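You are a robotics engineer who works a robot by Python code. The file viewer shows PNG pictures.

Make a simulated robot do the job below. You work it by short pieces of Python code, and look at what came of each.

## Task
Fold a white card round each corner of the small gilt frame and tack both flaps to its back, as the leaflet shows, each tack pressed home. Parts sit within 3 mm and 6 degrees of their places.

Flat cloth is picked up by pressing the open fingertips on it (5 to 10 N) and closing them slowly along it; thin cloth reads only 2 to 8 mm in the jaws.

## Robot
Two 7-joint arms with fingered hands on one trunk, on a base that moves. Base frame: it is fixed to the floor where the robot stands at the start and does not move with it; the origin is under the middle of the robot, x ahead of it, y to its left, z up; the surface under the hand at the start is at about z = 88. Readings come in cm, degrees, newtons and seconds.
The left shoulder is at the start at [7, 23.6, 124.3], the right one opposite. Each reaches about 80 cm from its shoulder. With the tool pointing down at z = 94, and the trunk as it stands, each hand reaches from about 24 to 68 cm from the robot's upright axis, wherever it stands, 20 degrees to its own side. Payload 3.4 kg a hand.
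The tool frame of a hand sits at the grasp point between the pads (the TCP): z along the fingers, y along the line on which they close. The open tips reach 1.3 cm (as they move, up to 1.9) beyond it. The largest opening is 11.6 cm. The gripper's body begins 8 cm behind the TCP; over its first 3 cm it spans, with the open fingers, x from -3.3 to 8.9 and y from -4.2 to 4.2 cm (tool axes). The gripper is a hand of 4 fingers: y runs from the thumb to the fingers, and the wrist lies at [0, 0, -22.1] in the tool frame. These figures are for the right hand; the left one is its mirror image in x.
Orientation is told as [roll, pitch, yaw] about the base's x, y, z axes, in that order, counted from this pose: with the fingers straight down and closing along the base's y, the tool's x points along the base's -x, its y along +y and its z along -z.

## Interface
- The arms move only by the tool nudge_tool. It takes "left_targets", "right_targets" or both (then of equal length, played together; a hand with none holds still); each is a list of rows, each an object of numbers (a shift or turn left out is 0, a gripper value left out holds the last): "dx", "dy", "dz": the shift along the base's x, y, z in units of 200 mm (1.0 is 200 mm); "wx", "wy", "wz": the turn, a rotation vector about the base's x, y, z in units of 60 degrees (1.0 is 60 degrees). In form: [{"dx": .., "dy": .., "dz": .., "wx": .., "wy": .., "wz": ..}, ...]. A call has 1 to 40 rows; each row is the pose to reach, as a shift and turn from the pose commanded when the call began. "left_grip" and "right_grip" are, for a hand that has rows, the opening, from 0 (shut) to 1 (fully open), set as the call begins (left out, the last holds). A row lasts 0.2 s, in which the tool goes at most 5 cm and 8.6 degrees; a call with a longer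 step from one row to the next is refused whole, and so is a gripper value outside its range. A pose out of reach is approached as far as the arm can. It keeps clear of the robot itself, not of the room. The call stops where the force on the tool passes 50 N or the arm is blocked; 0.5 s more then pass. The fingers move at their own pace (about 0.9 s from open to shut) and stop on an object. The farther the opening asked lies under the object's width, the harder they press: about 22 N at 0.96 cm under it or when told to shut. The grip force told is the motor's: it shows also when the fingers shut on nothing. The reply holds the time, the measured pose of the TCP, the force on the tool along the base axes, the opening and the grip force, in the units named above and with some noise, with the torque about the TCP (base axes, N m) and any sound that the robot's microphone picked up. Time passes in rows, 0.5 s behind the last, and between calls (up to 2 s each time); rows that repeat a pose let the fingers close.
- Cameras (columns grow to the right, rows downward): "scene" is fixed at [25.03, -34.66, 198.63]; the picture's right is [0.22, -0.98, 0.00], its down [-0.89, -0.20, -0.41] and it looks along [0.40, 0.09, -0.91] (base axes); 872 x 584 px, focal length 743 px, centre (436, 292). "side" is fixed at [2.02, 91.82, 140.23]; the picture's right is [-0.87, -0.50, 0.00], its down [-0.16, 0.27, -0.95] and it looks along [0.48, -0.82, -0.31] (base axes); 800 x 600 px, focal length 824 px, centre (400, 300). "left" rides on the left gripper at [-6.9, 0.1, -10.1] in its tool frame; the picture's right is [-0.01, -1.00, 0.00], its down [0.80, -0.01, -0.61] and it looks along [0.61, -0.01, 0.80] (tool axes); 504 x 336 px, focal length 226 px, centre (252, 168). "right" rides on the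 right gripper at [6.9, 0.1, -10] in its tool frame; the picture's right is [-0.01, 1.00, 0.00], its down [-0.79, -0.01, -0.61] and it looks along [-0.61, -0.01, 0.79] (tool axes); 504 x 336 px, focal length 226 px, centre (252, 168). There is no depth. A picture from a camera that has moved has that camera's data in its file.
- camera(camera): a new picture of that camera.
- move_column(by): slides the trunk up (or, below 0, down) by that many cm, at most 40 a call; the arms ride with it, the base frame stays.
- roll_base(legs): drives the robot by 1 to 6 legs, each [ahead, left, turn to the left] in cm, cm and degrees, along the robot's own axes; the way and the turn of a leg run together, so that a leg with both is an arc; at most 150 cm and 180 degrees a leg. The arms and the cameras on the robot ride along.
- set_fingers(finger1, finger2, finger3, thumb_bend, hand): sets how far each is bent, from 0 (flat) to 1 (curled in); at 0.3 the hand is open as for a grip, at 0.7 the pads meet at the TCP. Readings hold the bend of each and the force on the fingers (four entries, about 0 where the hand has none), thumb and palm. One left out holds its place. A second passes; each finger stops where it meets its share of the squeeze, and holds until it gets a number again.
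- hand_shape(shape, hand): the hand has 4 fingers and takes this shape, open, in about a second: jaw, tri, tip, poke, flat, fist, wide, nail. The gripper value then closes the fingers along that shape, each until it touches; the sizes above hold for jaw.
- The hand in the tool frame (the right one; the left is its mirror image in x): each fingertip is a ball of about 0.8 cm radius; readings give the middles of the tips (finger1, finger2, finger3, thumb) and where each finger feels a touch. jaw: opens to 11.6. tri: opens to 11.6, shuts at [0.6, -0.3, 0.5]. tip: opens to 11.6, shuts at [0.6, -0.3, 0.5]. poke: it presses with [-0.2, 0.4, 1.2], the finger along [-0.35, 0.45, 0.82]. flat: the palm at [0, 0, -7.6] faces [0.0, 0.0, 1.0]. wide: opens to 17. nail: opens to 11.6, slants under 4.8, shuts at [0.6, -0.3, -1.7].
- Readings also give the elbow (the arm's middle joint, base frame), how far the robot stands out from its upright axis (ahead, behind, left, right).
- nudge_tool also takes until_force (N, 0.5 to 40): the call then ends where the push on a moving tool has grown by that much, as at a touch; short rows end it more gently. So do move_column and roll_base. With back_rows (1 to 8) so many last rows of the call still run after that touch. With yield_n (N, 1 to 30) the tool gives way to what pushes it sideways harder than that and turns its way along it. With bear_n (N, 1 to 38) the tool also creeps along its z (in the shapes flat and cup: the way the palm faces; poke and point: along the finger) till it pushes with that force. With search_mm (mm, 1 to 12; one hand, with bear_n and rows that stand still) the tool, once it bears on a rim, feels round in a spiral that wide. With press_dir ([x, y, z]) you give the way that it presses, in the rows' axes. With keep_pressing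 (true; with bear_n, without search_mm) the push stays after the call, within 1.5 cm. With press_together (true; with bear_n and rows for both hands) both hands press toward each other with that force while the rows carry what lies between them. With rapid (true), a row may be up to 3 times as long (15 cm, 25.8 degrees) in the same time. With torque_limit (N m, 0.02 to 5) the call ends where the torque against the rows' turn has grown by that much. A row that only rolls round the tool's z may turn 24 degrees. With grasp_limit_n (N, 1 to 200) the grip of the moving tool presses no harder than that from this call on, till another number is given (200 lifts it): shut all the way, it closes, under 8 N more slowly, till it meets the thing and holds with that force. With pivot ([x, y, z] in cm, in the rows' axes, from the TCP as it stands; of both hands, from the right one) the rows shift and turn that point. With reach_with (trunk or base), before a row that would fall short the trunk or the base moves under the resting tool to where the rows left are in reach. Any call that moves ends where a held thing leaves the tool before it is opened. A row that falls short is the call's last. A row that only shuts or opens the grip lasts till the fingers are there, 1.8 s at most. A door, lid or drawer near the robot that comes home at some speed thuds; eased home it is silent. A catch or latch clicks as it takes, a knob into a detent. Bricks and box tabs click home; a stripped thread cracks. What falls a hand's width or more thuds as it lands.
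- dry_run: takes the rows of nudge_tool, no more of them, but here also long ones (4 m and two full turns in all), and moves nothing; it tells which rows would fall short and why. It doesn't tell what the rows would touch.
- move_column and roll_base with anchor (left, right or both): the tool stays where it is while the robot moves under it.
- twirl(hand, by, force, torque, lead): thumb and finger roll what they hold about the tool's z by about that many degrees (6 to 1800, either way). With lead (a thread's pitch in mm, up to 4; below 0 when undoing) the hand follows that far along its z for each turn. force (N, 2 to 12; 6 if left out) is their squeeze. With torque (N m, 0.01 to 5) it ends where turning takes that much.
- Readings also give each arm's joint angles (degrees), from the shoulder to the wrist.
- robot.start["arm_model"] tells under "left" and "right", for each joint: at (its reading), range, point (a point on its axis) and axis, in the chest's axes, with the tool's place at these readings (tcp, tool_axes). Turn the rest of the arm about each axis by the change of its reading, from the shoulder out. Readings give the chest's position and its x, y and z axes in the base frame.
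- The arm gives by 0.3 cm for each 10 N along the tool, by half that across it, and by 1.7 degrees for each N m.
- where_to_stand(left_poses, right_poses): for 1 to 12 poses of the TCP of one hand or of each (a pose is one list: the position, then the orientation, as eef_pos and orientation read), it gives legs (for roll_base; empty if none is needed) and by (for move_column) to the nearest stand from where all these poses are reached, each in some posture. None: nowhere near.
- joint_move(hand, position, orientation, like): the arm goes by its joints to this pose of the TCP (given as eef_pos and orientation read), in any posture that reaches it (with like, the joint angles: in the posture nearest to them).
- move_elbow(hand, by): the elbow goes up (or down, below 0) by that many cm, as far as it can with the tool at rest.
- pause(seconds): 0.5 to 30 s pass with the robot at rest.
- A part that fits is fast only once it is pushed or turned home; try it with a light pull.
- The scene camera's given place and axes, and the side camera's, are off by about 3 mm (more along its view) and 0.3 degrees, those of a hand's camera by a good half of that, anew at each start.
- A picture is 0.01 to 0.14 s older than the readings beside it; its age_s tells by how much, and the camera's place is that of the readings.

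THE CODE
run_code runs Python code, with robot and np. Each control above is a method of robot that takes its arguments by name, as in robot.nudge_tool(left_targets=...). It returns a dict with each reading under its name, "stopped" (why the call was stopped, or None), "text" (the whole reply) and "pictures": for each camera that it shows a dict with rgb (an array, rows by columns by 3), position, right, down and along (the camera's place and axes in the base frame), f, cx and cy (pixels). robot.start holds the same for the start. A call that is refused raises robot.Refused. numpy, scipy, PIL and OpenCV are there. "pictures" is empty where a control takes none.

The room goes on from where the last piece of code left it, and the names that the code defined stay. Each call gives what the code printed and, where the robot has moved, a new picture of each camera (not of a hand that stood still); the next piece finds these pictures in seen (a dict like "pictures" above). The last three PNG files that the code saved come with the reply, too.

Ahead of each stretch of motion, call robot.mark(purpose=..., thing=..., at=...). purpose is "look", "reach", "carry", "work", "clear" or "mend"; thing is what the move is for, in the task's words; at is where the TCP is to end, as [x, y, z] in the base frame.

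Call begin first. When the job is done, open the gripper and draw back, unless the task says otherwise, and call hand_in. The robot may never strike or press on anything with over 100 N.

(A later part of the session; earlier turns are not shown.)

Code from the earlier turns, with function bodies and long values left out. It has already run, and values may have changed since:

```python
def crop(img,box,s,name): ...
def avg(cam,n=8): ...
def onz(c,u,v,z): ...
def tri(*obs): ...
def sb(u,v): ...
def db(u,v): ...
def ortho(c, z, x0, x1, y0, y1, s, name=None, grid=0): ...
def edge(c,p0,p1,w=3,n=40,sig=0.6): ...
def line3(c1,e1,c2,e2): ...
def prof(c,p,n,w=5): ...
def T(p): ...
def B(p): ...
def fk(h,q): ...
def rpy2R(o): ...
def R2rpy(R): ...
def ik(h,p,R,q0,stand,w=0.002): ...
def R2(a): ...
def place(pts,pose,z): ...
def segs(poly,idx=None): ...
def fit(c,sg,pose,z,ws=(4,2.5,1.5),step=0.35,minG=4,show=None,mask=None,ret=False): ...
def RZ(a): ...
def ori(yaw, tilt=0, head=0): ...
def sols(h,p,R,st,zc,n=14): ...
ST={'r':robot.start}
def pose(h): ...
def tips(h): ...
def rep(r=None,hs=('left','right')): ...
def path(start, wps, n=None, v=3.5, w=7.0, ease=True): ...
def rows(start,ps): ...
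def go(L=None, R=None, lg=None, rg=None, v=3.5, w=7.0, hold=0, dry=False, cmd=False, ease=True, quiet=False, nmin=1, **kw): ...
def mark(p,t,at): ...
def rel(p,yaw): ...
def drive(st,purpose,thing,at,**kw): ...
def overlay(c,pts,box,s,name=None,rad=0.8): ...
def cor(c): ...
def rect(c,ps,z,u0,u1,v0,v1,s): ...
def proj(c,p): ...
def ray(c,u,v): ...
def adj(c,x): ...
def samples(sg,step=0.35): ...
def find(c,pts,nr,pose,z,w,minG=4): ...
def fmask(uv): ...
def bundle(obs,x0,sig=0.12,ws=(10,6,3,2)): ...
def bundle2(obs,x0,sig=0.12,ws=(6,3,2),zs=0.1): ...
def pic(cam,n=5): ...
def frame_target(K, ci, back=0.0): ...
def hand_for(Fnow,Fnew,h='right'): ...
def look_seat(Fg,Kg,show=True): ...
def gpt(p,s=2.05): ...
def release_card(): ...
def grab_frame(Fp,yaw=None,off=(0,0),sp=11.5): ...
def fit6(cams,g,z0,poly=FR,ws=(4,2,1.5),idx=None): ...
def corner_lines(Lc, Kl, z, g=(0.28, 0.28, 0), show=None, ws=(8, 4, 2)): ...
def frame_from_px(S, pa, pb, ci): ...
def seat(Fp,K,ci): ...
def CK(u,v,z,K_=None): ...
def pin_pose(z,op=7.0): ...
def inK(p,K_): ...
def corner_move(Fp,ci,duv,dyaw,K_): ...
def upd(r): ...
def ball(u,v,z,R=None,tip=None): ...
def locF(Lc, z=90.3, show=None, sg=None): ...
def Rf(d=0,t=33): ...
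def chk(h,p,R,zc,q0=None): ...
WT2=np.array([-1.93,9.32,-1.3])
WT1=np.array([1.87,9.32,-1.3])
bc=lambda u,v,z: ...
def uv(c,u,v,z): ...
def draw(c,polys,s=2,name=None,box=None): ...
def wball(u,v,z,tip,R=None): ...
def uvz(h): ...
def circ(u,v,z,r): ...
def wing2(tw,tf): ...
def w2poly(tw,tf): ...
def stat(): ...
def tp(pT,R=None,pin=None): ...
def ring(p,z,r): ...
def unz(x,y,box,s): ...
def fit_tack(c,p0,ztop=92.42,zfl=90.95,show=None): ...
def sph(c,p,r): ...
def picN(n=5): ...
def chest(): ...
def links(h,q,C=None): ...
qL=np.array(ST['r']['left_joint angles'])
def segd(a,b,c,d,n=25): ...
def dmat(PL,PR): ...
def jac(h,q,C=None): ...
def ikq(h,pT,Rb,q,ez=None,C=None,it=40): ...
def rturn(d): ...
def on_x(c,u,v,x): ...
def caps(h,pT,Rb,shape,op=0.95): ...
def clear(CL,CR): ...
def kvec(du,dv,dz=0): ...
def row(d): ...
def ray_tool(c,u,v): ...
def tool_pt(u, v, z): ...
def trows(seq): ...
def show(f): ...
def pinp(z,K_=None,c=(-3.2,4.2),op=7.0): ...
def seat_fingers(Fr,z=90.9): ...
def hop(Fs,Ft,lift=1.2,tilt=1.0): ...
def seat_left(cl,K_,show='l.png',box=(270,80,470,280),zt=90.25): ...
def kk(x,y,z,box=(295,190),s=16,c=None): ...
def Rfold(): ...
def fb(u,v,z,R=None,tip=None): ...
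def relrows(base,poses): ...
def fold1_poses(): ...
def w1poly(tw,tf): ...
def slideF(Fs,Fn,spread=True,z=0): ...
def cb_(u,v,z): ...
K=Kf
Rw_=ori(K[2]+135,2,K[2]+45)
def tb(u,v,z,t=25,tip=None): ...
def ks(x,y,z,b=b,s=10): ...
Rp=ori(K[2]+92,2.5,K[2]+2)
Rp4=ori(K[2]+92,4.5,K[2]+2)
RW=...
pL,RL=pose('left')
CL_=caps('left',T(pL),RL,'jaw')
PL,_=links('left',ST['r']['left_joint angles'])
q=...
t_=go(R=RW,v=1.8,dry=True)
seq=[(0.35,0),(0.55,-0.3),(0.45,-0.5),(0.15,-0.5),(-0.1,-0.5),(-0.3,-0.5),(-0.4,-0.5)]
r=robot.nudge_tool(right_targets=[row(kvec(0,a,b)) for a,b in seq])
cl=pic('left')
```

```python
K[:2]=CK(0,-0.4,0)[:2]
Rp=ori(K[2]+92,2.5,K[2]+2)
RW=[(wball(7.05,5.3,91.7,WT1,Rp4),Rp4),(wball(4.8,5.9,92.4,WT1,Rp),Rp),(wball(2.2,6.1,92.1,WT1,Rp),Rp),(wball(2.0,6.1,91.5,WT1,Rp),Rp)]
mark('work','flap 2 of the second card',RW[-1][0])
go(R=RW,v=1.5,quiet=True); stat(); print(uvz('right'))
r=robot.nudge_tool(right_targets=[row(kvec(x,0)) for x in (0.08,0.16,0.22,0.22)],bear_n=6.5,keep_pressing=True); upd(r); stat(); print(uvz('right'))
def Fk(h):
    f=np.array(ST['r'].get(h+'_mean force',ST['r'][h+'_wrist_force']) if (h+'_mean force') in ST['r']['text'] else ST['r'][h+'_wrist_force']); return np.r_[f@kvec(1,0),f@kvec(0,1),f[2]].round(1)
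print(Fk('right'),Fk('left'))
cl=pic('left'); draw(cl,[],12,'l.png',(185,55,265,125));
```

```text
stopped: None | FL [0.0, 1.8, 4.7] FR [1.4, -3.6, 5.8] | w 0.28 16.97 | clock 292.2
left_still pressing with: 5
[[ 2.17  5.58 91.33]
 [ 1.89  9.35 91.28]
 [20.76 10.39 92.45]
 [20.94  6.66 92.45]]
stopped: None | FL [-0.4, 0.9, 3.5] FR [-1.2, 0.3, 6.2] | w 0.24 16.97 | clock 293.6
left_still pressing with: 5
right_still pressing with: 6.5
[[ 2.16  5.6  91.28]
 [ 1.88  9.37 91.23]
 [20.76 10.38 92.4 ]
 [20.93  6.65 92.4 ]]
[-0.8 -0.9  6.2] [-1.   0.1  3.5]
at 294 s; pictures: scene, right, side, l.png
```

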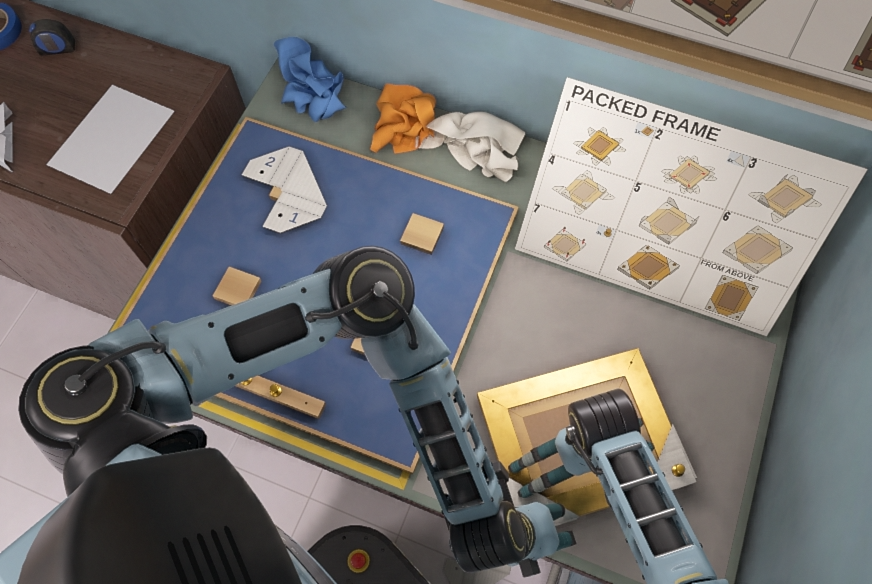

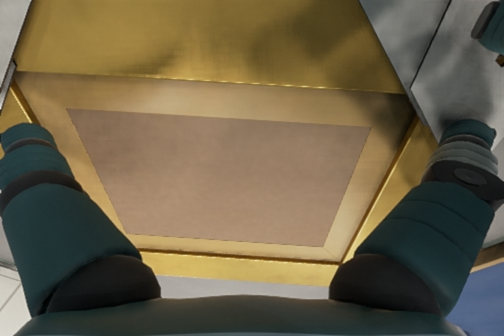

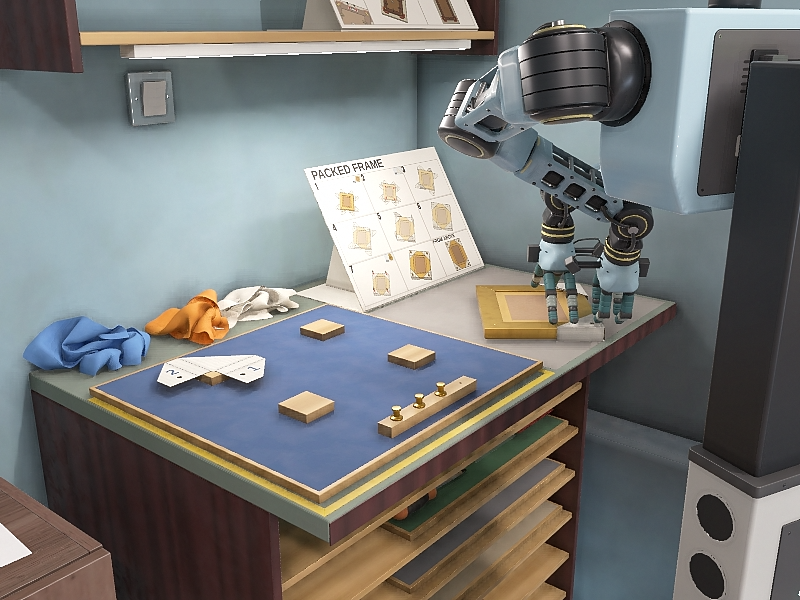

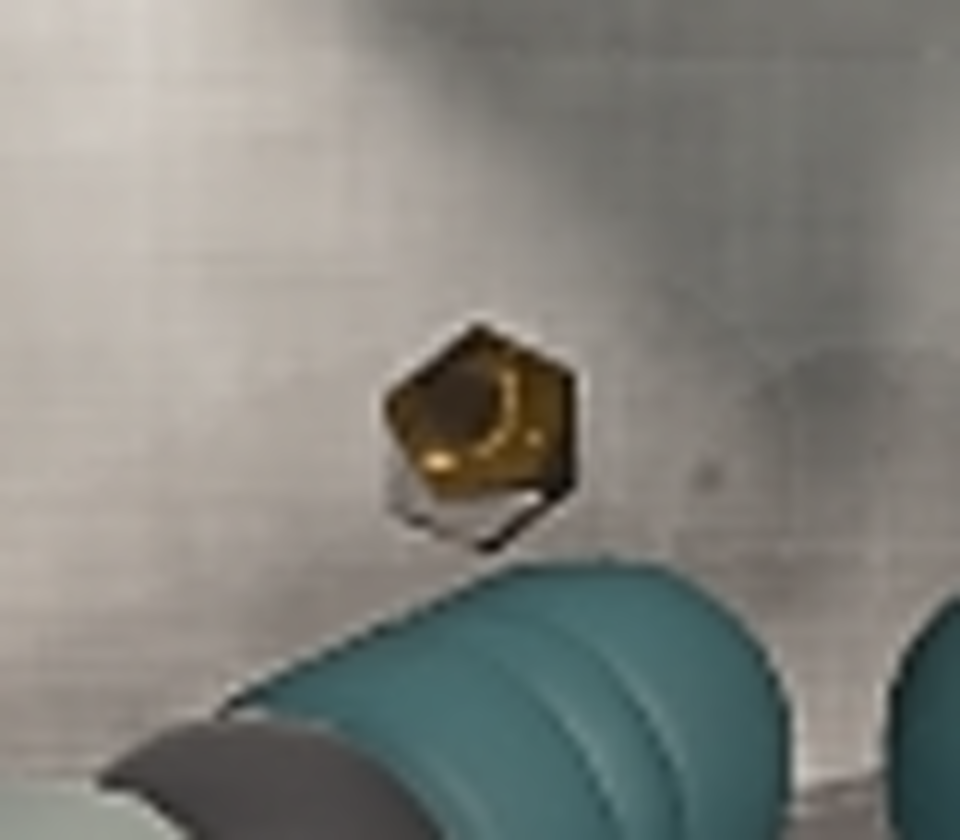

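```python
Rt=ori(70); TK=np.array([50.9,3.85])
LW=[tb(3.5,0.9,94.0),(np.array([42.5,-36,97.0]),ori(46,17,K[2])),(np.array([45.0,-22,97.5]),ori(60,6,K[2])),(tp([50.3,-2,95.2]),Rt),(tp([*TK,94.0]),Rt)]
t_=go(L=LW,dry=True); print(t_)
if t_.startswith('every'):
    mark('reach','second tack',tp([*TK,91.7]))
    go(L=LW,lg=2.2,hold=1,quiet=True); stat(); print(T(pose('left')[0])-LW[-1][0],uvz('right')[0])
cn=picN(); print(fit_tack(cn,TK,show='l.png'))
```

```text
every row is in reach
left fingertips at the last pose, as now bent (base frame): [[50.2, -3.5, 93.8], [48.3, -6.8, 93.8], [50.0, -7.8, 93.8], [51.9, -4.5, 93.8]]
stopped: None | FL [0.1, -1.0, 0.5] FR [-1.6, -0.3, 6.8] | w 2.04 17.01 | clock 298.3
right_still pressing with: 6.5
[ 0.07  0.13 -0.2 ] [ 2.02  5.49 91.38]
[array([50.85,  3.93,  0.69]), array([50.83,  3.86,  0.85])]
at 298 s; pictures: scene, left, side, l.png
```

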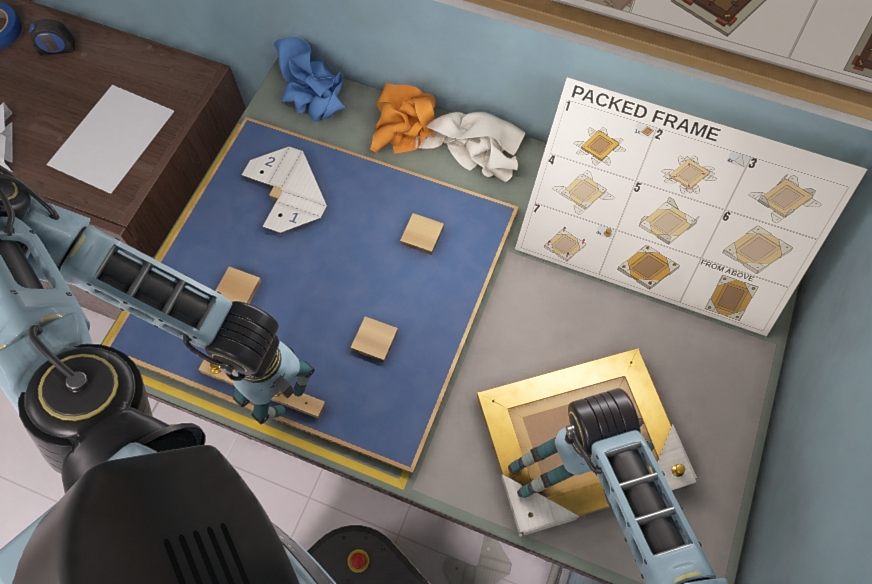

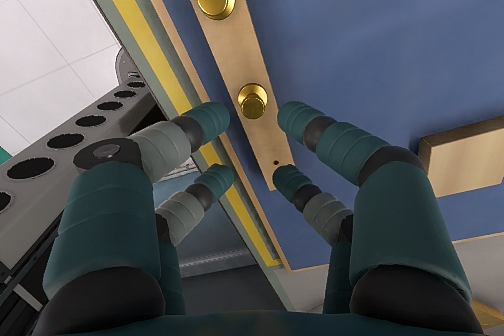

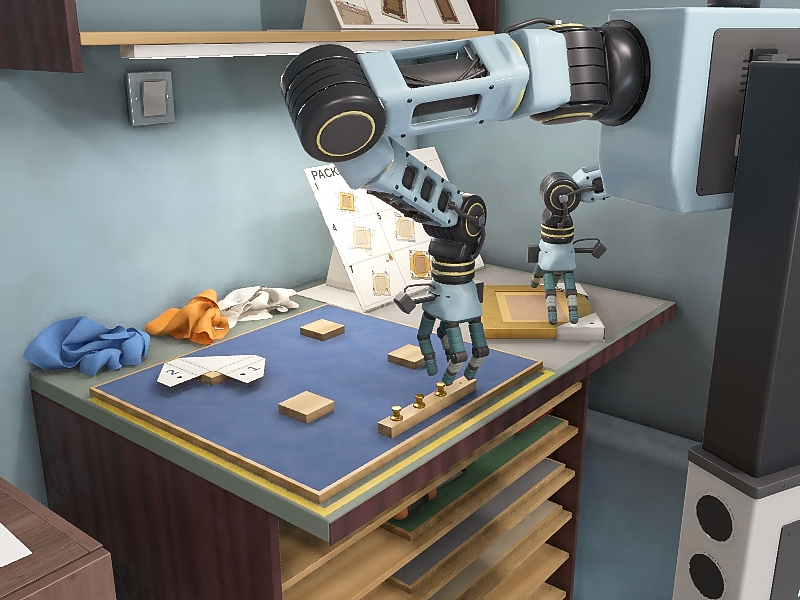

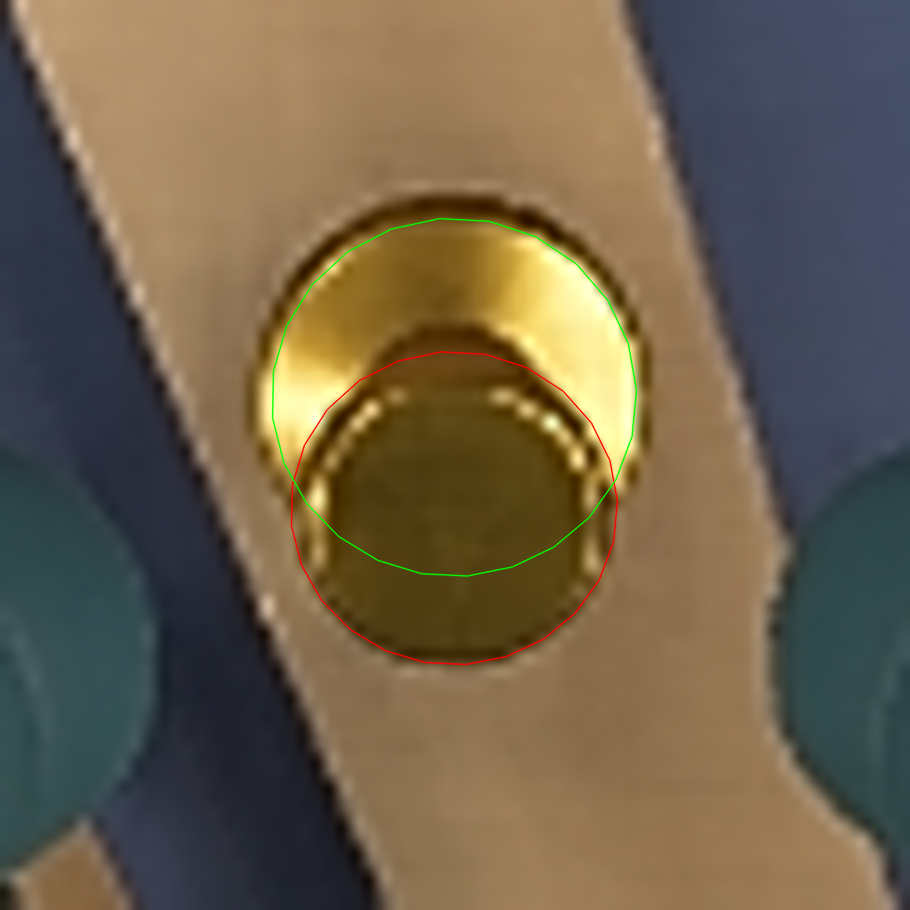

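```python
TK=np.array([50.86,3.89])
go(L=[(tp([*TK,92.8]),Rt),(tp([*TK,91.78]),Rt)],v=1.0,quiet=True); stat()
cn=picN(3); tt=tips('left'); f_=fit_tack(cn,TK); print(f_,(tt[0]+tt[3])/2)
off=(f_[0][:2]+f_[1][:2])/2-((tt[0]+tt[3])/2)[:2]; print('offset',off)
pR,RR=pose('right'); CR_=caps('right',T(pR),RR,'wide'); PR,_=links('right',ST['r']['right_joint angles'])
Hh=CK(2.15,2.7,95.0)
for yaw in (35,28,20):
    m=99; hc=(99,)
    for z in (95.0,93,91.3):
        pt_=tp(np.r_[Hh[:2],z],ori(yaw)); ql,P_l,el=ikq('left',pt_,ori(yaw),qL,125.5)
        m=min(m,dmat(P_l,PR).min()); hc=min(hc,clear(caps('left',pt_,ori(yaw),'jaw'),CR_))
    print(yaw,round(m,1),hc)
draw(cn,[],9,'l.png',(195,75,315,165));
```

```text
stopped: None | FL [0.7, 0.2, 0.4] FR [-0.2, -1.1, 6.7] | w 2.04 17.01 | clock 299.6
right_still pressing with: 6.5
[array([50.94,  3.91,  0.65]), array([50.92,  3.9 ,  0.86])] [50.99  3.8  91.77]
offset [-0.06  0.1 ]
35 8.1 (np.float64(0.6), 'f', 'f')
28 8.3 (np.float64(1.1), 'f', 'f')
20 8.6 (np.float64(1.0), 'f', 'f')
at 300 s; pictures: scene, left, side, l.png
```

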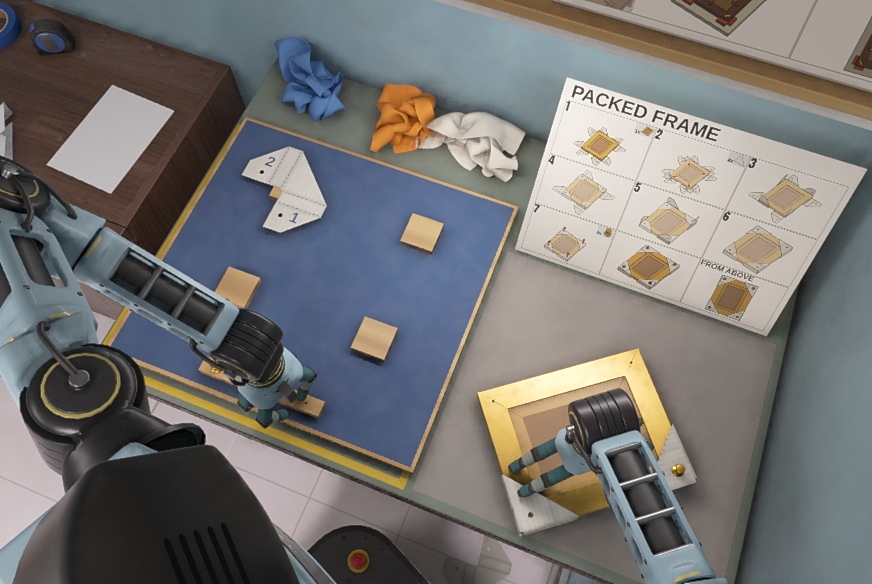

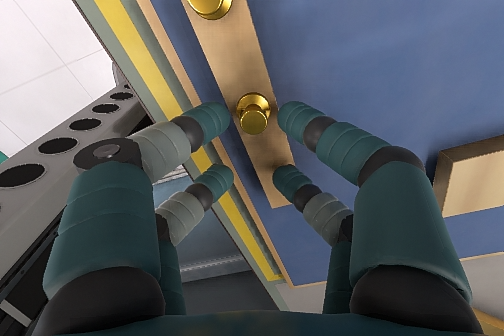

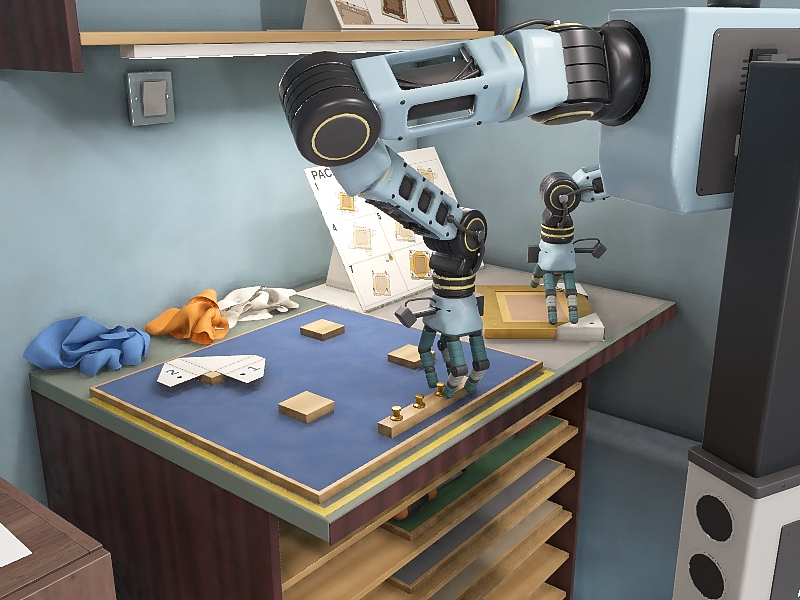

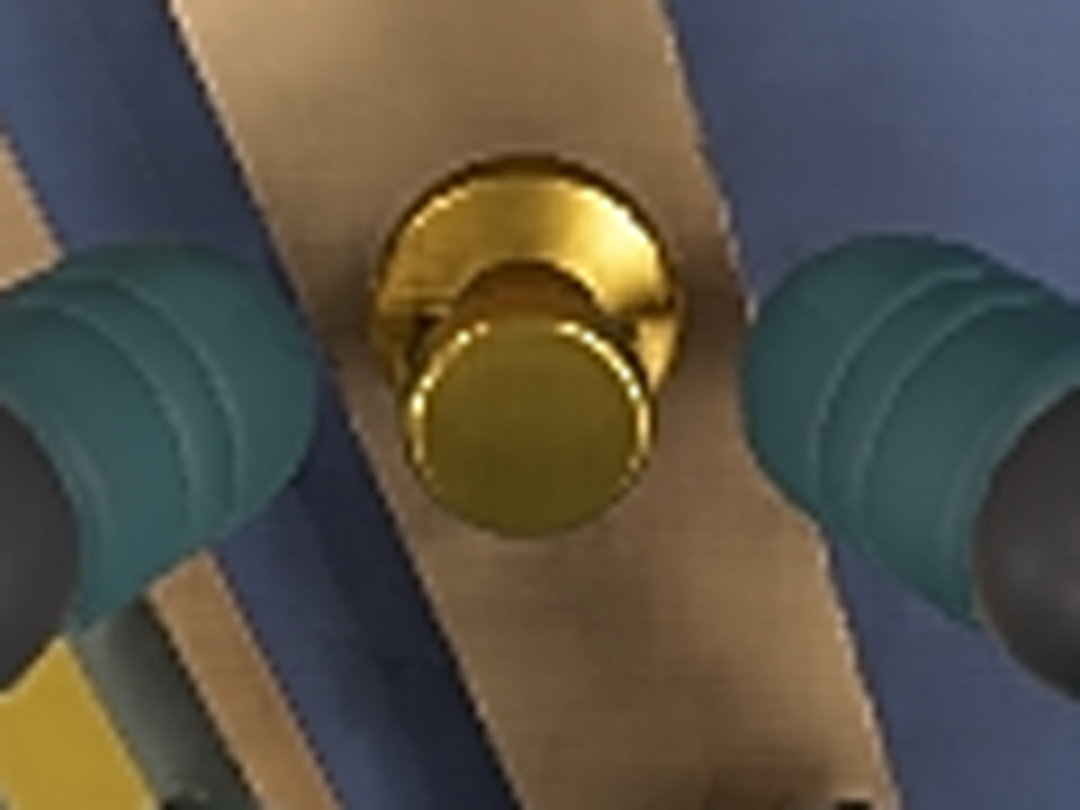

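```python
r=robot.nudge_tool(left_targets=[{}]*2,left_grip=0,grasp_limit_n=12); upd(r); stat(); print(r['left_finger forces'],r['left_fingertips'],r.get('left_touch'))
Ri=ori(26); p=T(pose('left')[0])
LW=[(p+[0,0,1.3],Rt),(p+[0,-0.3,2.9],Rt),(np.array([48.5,-7,96.2]),ori(62)),(np.array([43.5,-27,96.8]),ori(35)),(tp(CK(0.5,1.8,95.6),Ri),Ri),(tp(Hh,Ri),Ri)]
t_=go(L=LW+[(tp(np.r_[Hh[:2],91.0],Ri),Ri)],dry=True); print(t_)
for w_ in LW[3:]: print(clear(caps('left',*w_,'jaw'),CR_))
if t_.startswith('every') and r['left_finger forces'][0]>5:
    mark('carry','second tack',LW[-1][0])
    go(L=LW,v=3.0,hold=1,quiet=True); stat(); print(uvz('right')[0])
    cn=picN(); draw(cn,[],12,'l.png',(210,55,300,145));
```

```text
stopped: None | FL [1.1, -0.8, -0.5] FR [0.4, -0.9, 4.3] | w 0.12 17.01 | clock 301.2
right_still pressing with: 6.5
[11.6, 0.0, 0.1, 0.0, 13.8, 0.0] [[-1.89, 1.17, 0.42], [1.87, 0.39, 0.37], [1.84, -0.68, 0.36], [-1.93, -0.77, 0.46]] [[-1.83, 0.84, 0.22], None, None, [-1.85, -0.43, 0.46]]
every row is in reach
left fingertips at the last pose, as now bent (base frame): [[41.3, -43.1, 91.2], [37.9, -45.0, 91.2], [38.2, -46.0, 91.2], [41.9, -45.0, 91.1]]
(np.float64(8.6), 'f', 'f')
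(np.float64(3.2), 'f', 'f')
(np.float64(1.6), 'f', 'f')
stopped: None | FL [-0.2, 0.8, 0.4] FR [1.3, -1.1, 5.7] | w 0.03 17.01 | clock 306.3
right_still pressing with: 6.5
[ 2.35  5.54 91.35]
at 306 s; pictures: scene, left, side, l.png
```

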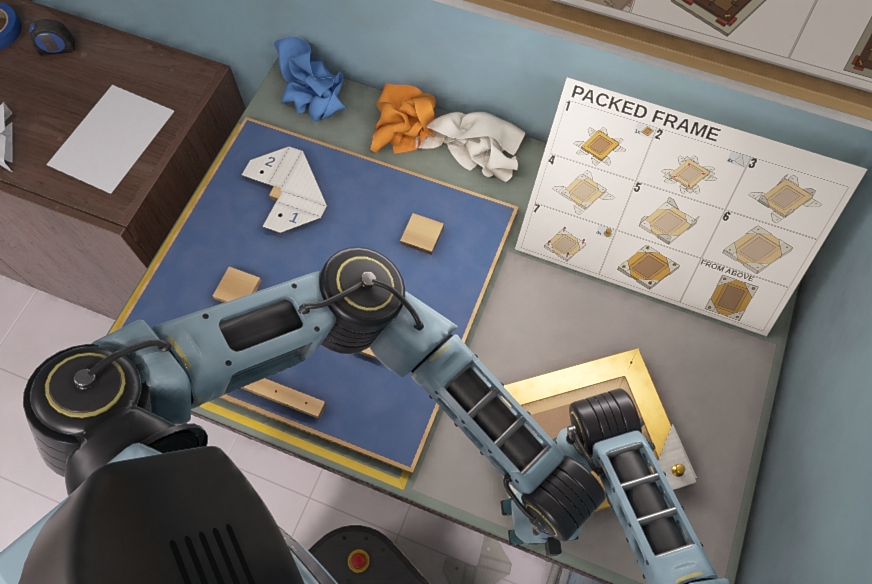

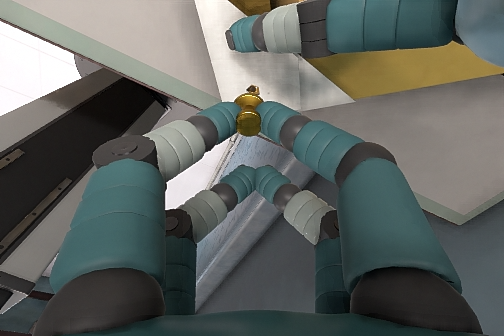

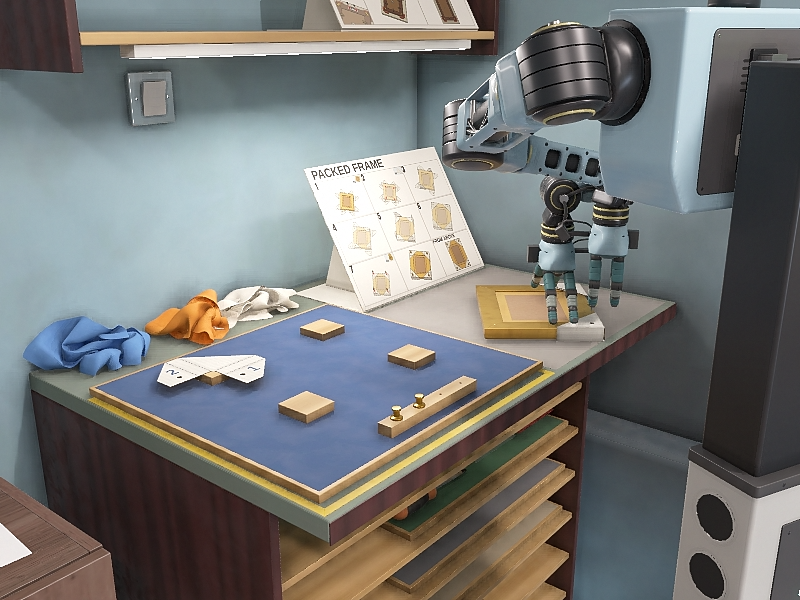

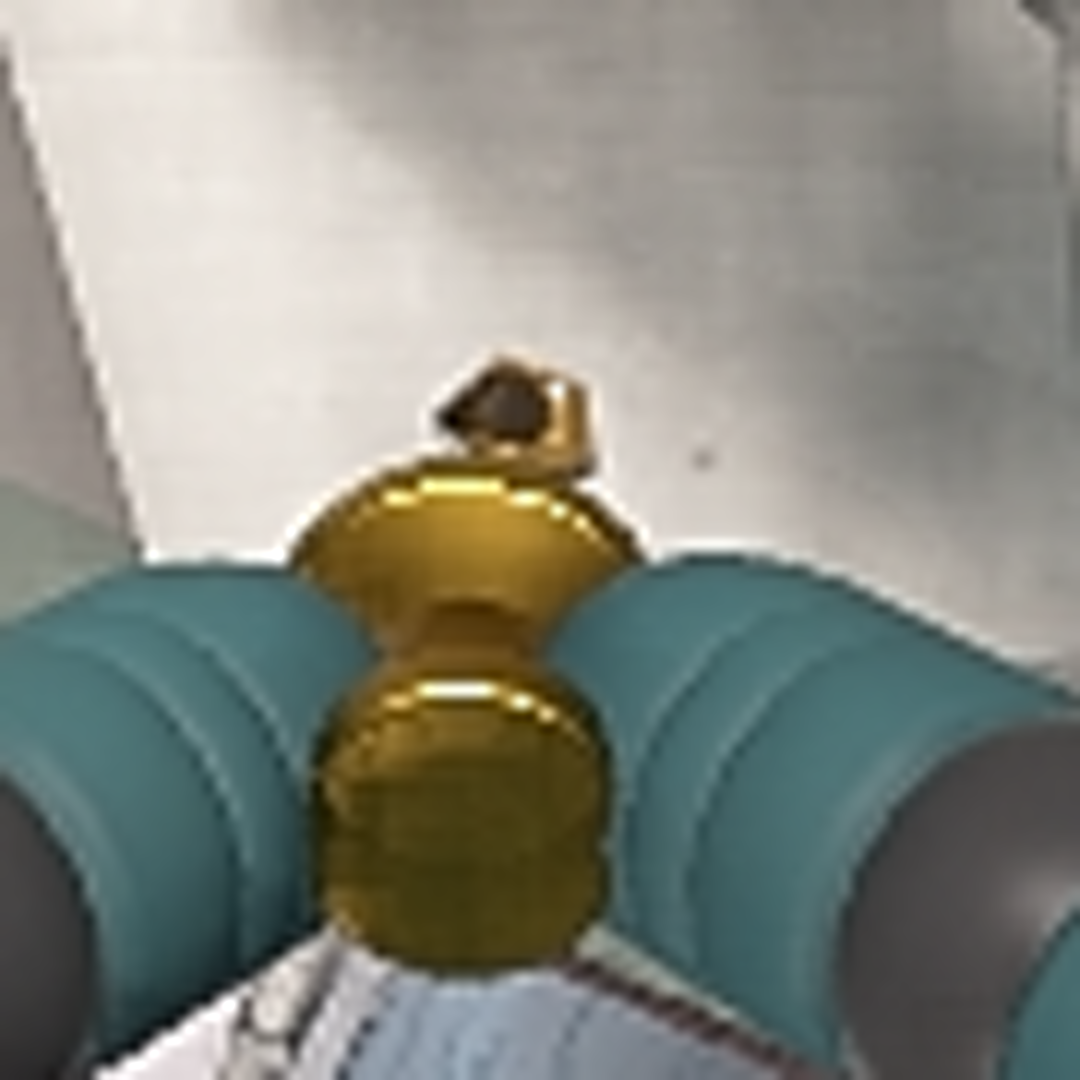

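```python
def aim(cap,rim,hole,box=(210,55),s=12):
    pL,RL=pose('left'); zt=pL[2]
    c_=tool_pt(*unz(*cap,box,s),-0.4); f_=tool_pt(*unz(*rim,box,s),1.15); f_[0]+=0.88
    tipp=f_+(f_-c_)*(1.4/1.55); h_=tool_pt(*unz(*hole,box,s),zt-90.05)
    print('cap',c_,'flange',f_,'tip',tipp,'hole',h_)
    return np.r_[(h_-tipp)[:2],0],zt
lat,zt=aim((462,828),(467,455),(508,405)); print(lat,zt)
def insert(lat,zt,what):
    top=zt-93.5
    seq=[lat*0.6+[0,0,top*0.3],lat+[0,0,top*0.7],lat+[0,0,top]]+[lat+[0,0,z] for z in np.arange(top+0.25,zt-91.6,0.25)]
    pL,RL=pose('left'); mark('work',what,T(pL+RL@seq[-1]))
    r=robot.nudge_tool(left_targets=trows(seq),until_force=2.5); upd(r); stat(); print(r['left_eef_pos'])
insert(lat,zt,'second tack')
cn=picN(); draw(cn,[],12,'l.png',(210,55,300,145));
```

```text
cap [-2.03  0.29 -0.4 ] flange [-2.09  0.29  1.15] tip [-2.14  0.29  2.55] hole [-1.77  0.11  5.51]
[ 0.37 -0.18  0.  ] 95.56
stopped: stopped in row 7 (left hand): the force on the tool changed by as much as was asked; the commanded pose now lies on the row's line, as far along as the tool got | FL [0.6, -0.1, 0.5] FR [-0.5, 0.9, 6.1] | w 0.03 16.97 | clock 308.6
right_still pressing with: 6.5
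[39.53, -45.03, 93.18]
at 309 s; pictures: scene, left, side, l.png
```

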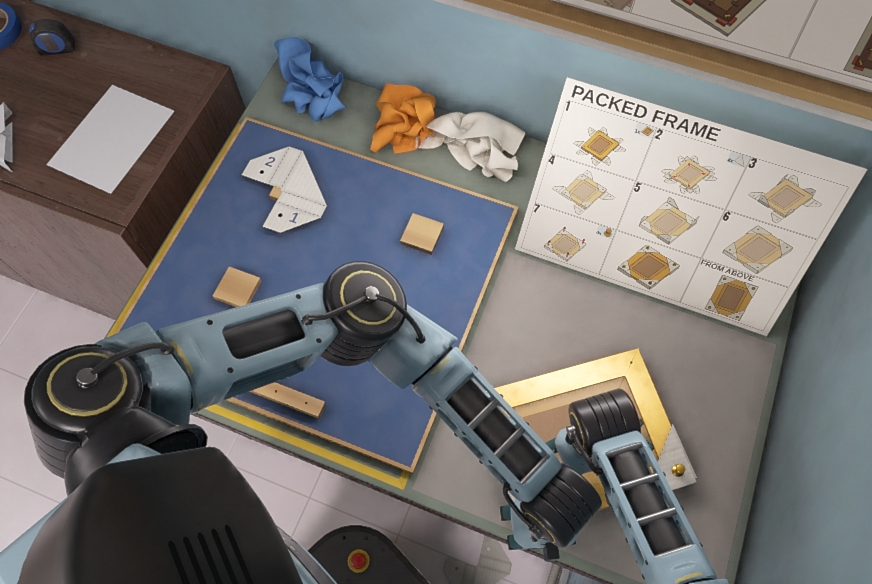

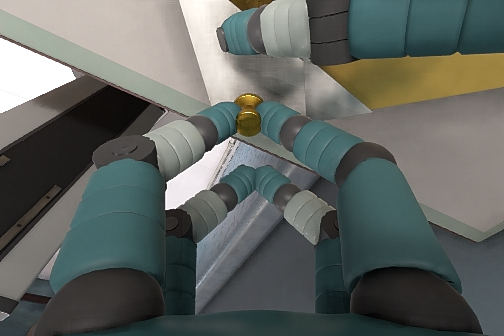

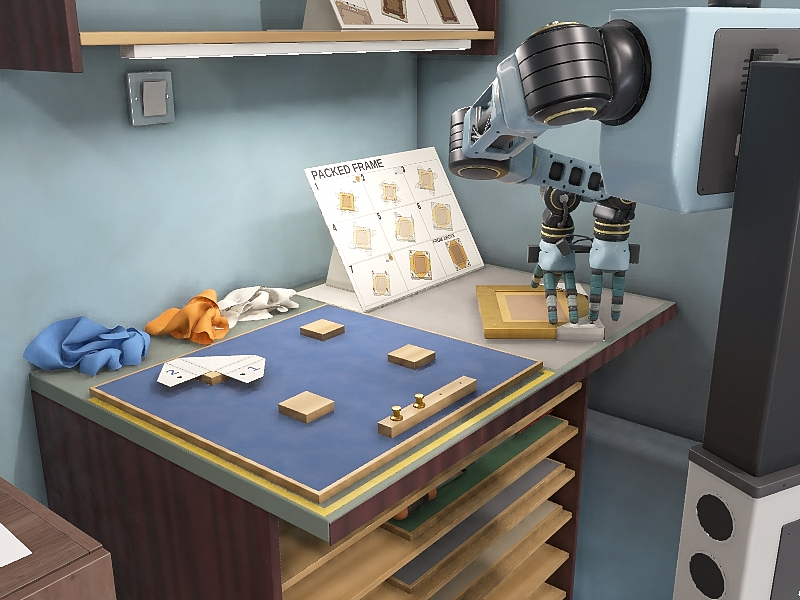

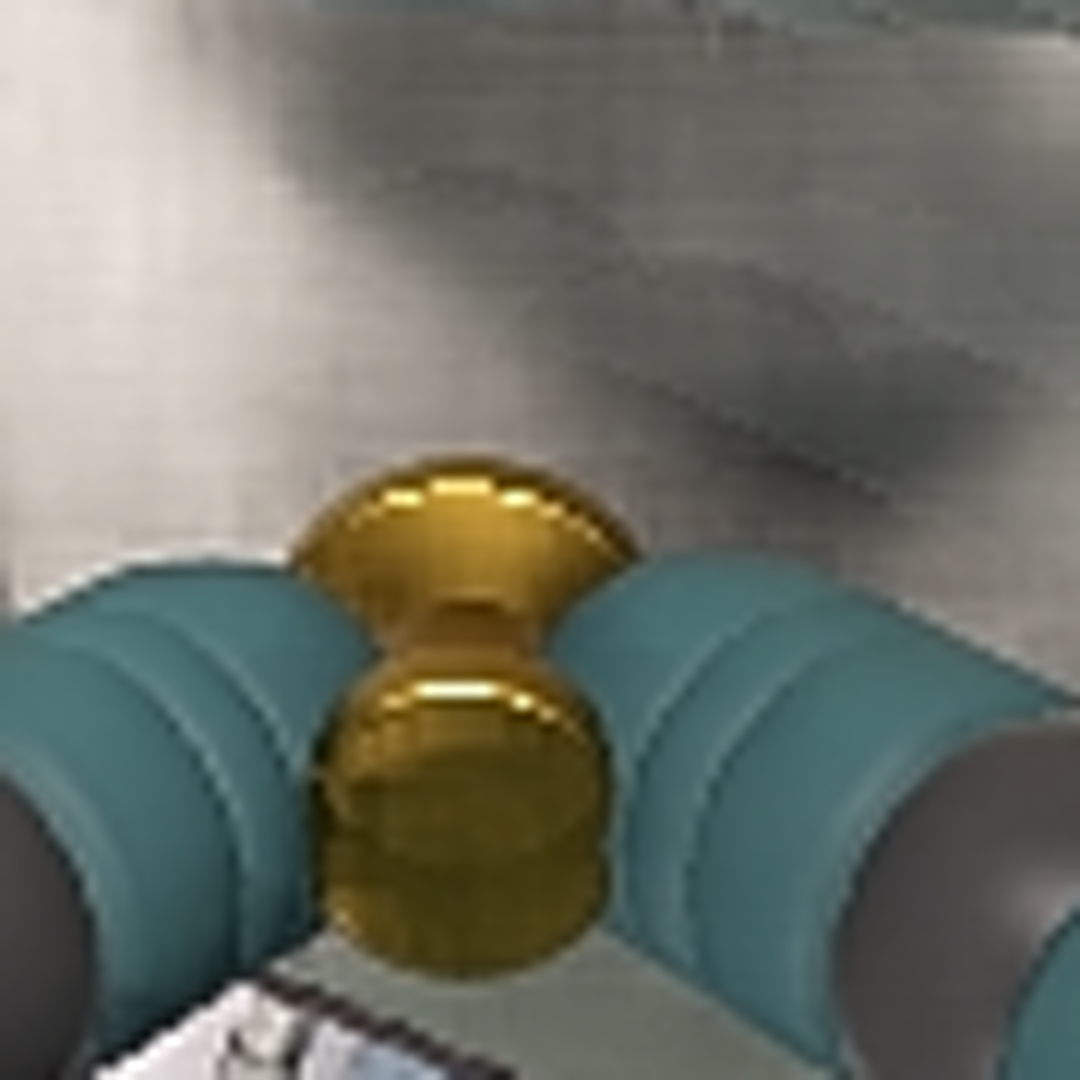

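```python
cd=pic('side',16); cr=pic('right',8)
draw(cd,[],22,'d.png',(572,303,617,343));
draw(cr,[],5,'r.png',(384,0,504,170));
print(ST['r']['left_orientation'],ST['r']['left_fingertips'])
```

```text
[0.3, -0.2, 17.2] [[-1.89, 1.2, 0.49], [1.87, 0.39, 0.37], [1.84, -0.68, 0.36], [-1.93, -0.77, 0.52]]
at 309 s; pictures: d.png, r.png
```

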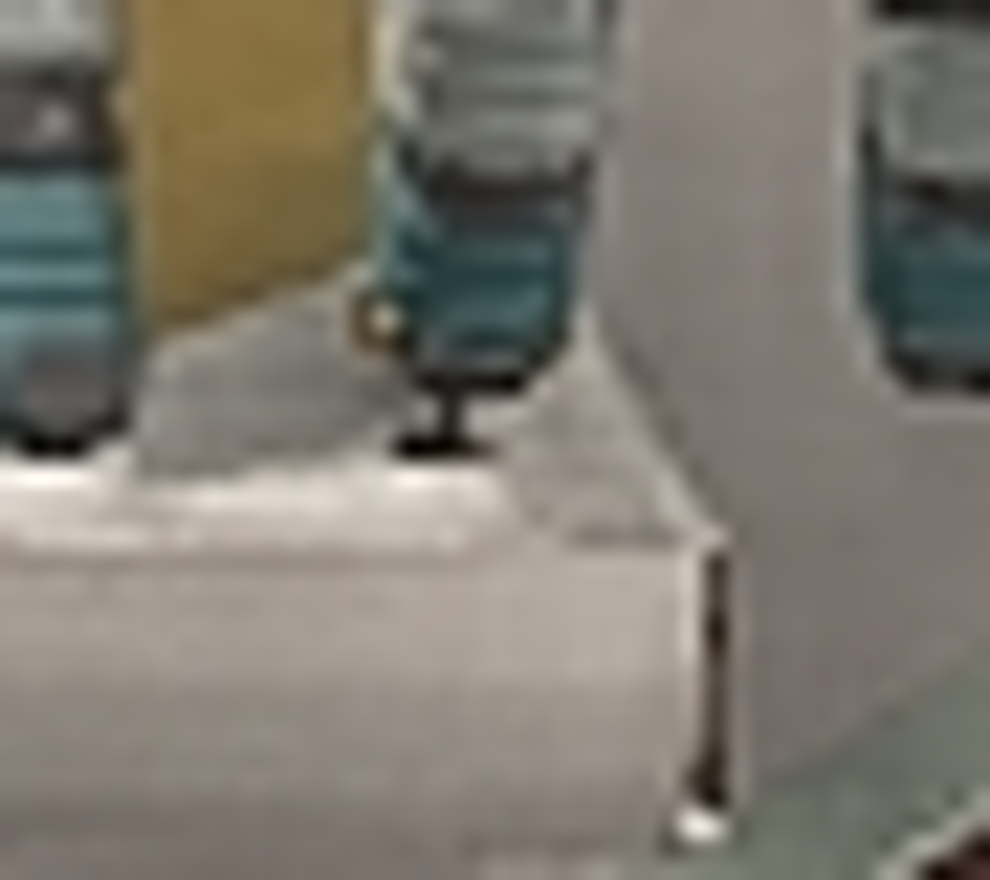

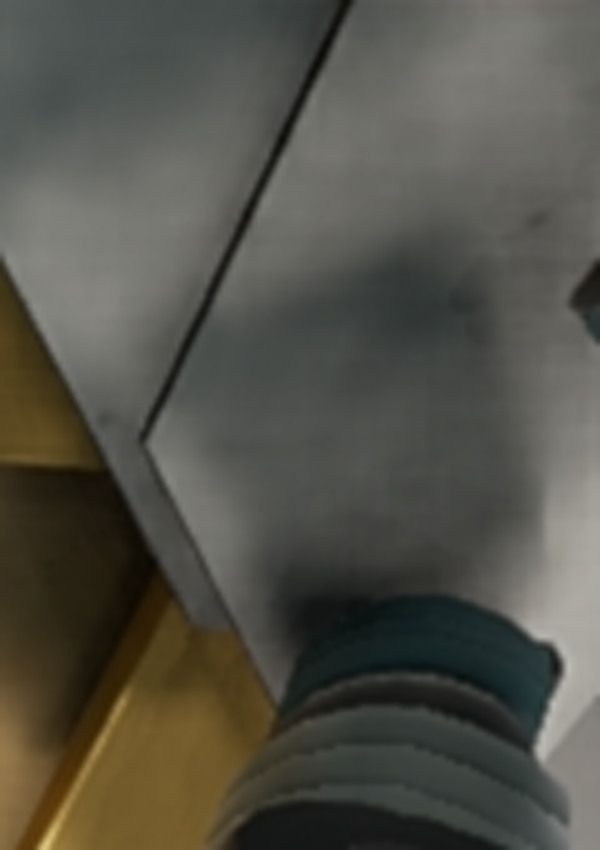

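```python
r=robot.nudge_tool(left_targets=[{}]*5,bear_n=4); upd(r); stat(); print(r['left_eef_pos'],r.get('left_mean force'),r['left_fingertips'])
cd=pic('side',16); draw(cd,[],22,'d.png',(572,303,617,343));
cn=picN(); draw(cn,[],12,'l.png',(210,55,300,145));
```

```text
stopped: None | FL [0.4, 0.0, 3.4] FR [-0.8, 1.8, 7.1] | w 0.03 17.0 | clock 310.1
right_still pressing with: 6.5
[39.52, -45.03, 92.96] [0.2, 0.14, 2.58] [[-1.89, 1.2, 0.49], [1.87, 0.39, 0.37], [1.84, -0.68, 0.36], [-1.93, -0.77, 0.52]]
at 310 s; pictures: scene, side, d.png, l.png
```

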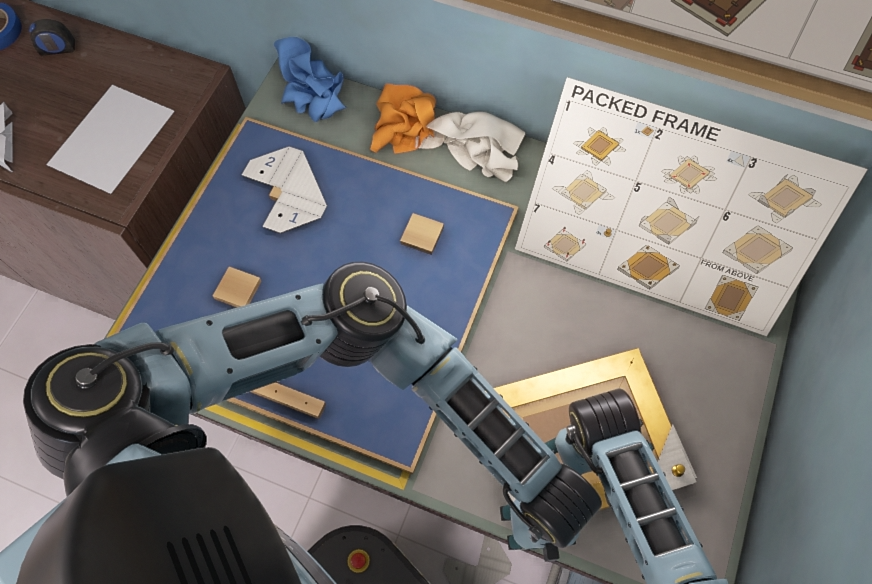

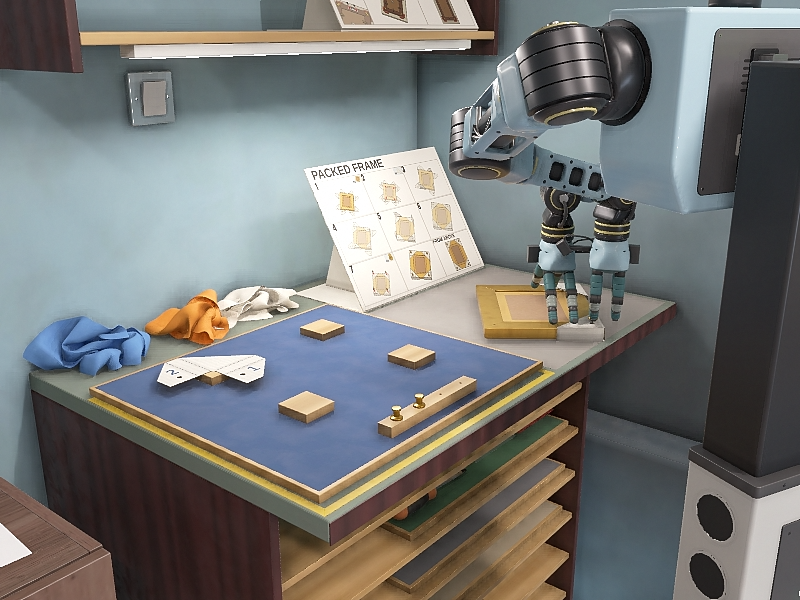

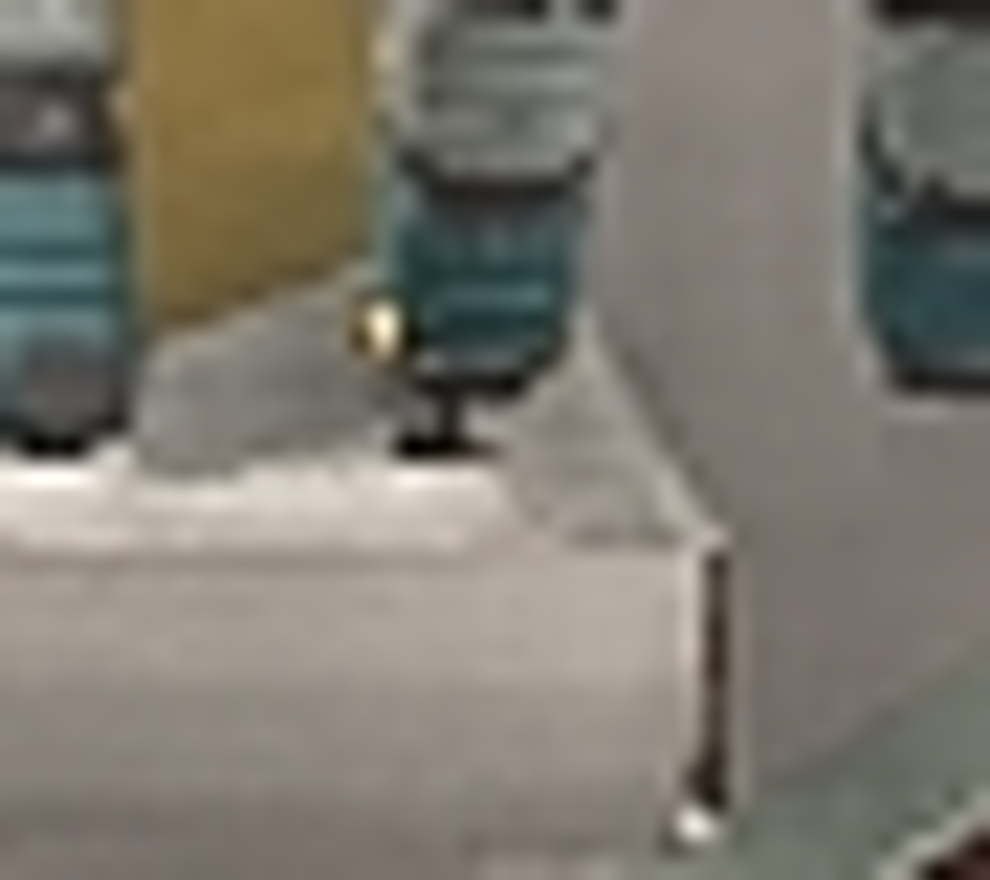

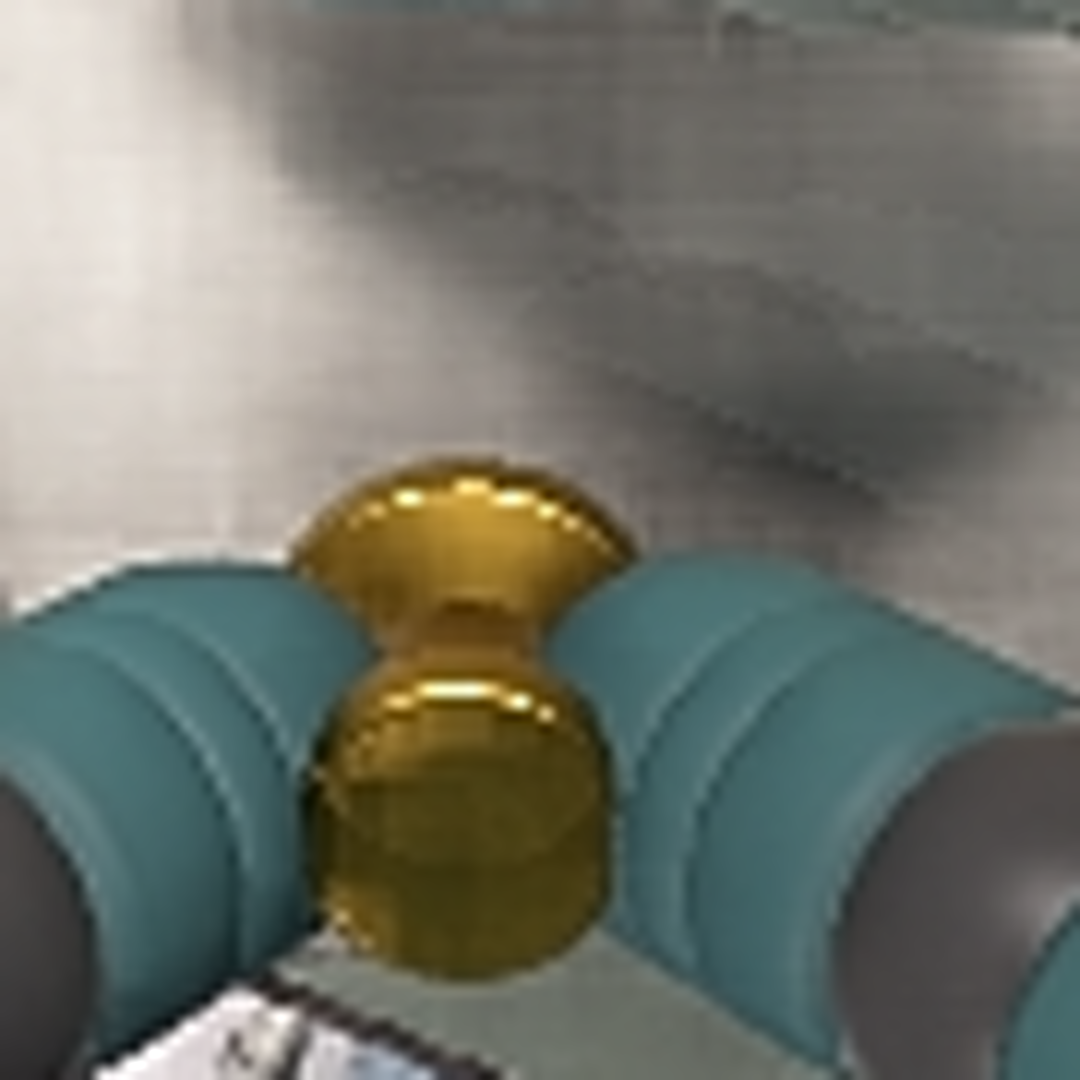

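```python
mark('mend','second tack',T(pose('left')[0])-[0,0,1])
seq=[(0,0,-0.25),(-0.19,0,-0.25)]+[(-0.19,0,z) for z in np.arange(0,1.3,0.2)]
r=robot.nudge_tool(left_targets=trows(seq),until_force=5.5); upd(r); stat(); print(r['left_eef_pos'])
cd=pic('side',16); draw(cd,[],22,'d.png',(572,303,617,343));
cn=picN(); draw(cn,[],12,'l.png',(210,55,300,145));
```

```text
stopped: stopped in row 9 (left hand): the force on the tool changed by as much as was asked; the commanded pose now lies on the row's line, as far along as the tool got | FL [1.9, -0.5, 1.0] FR [-0.1, 0.8, 4.9] | w 0.22 17.01 | clock 312.5
right_still pressing with: 6.5
heard: snap
[39.75, -45.12, 92.09]
at 312 s; pictures: scene, left, side, d.png, l.png
```

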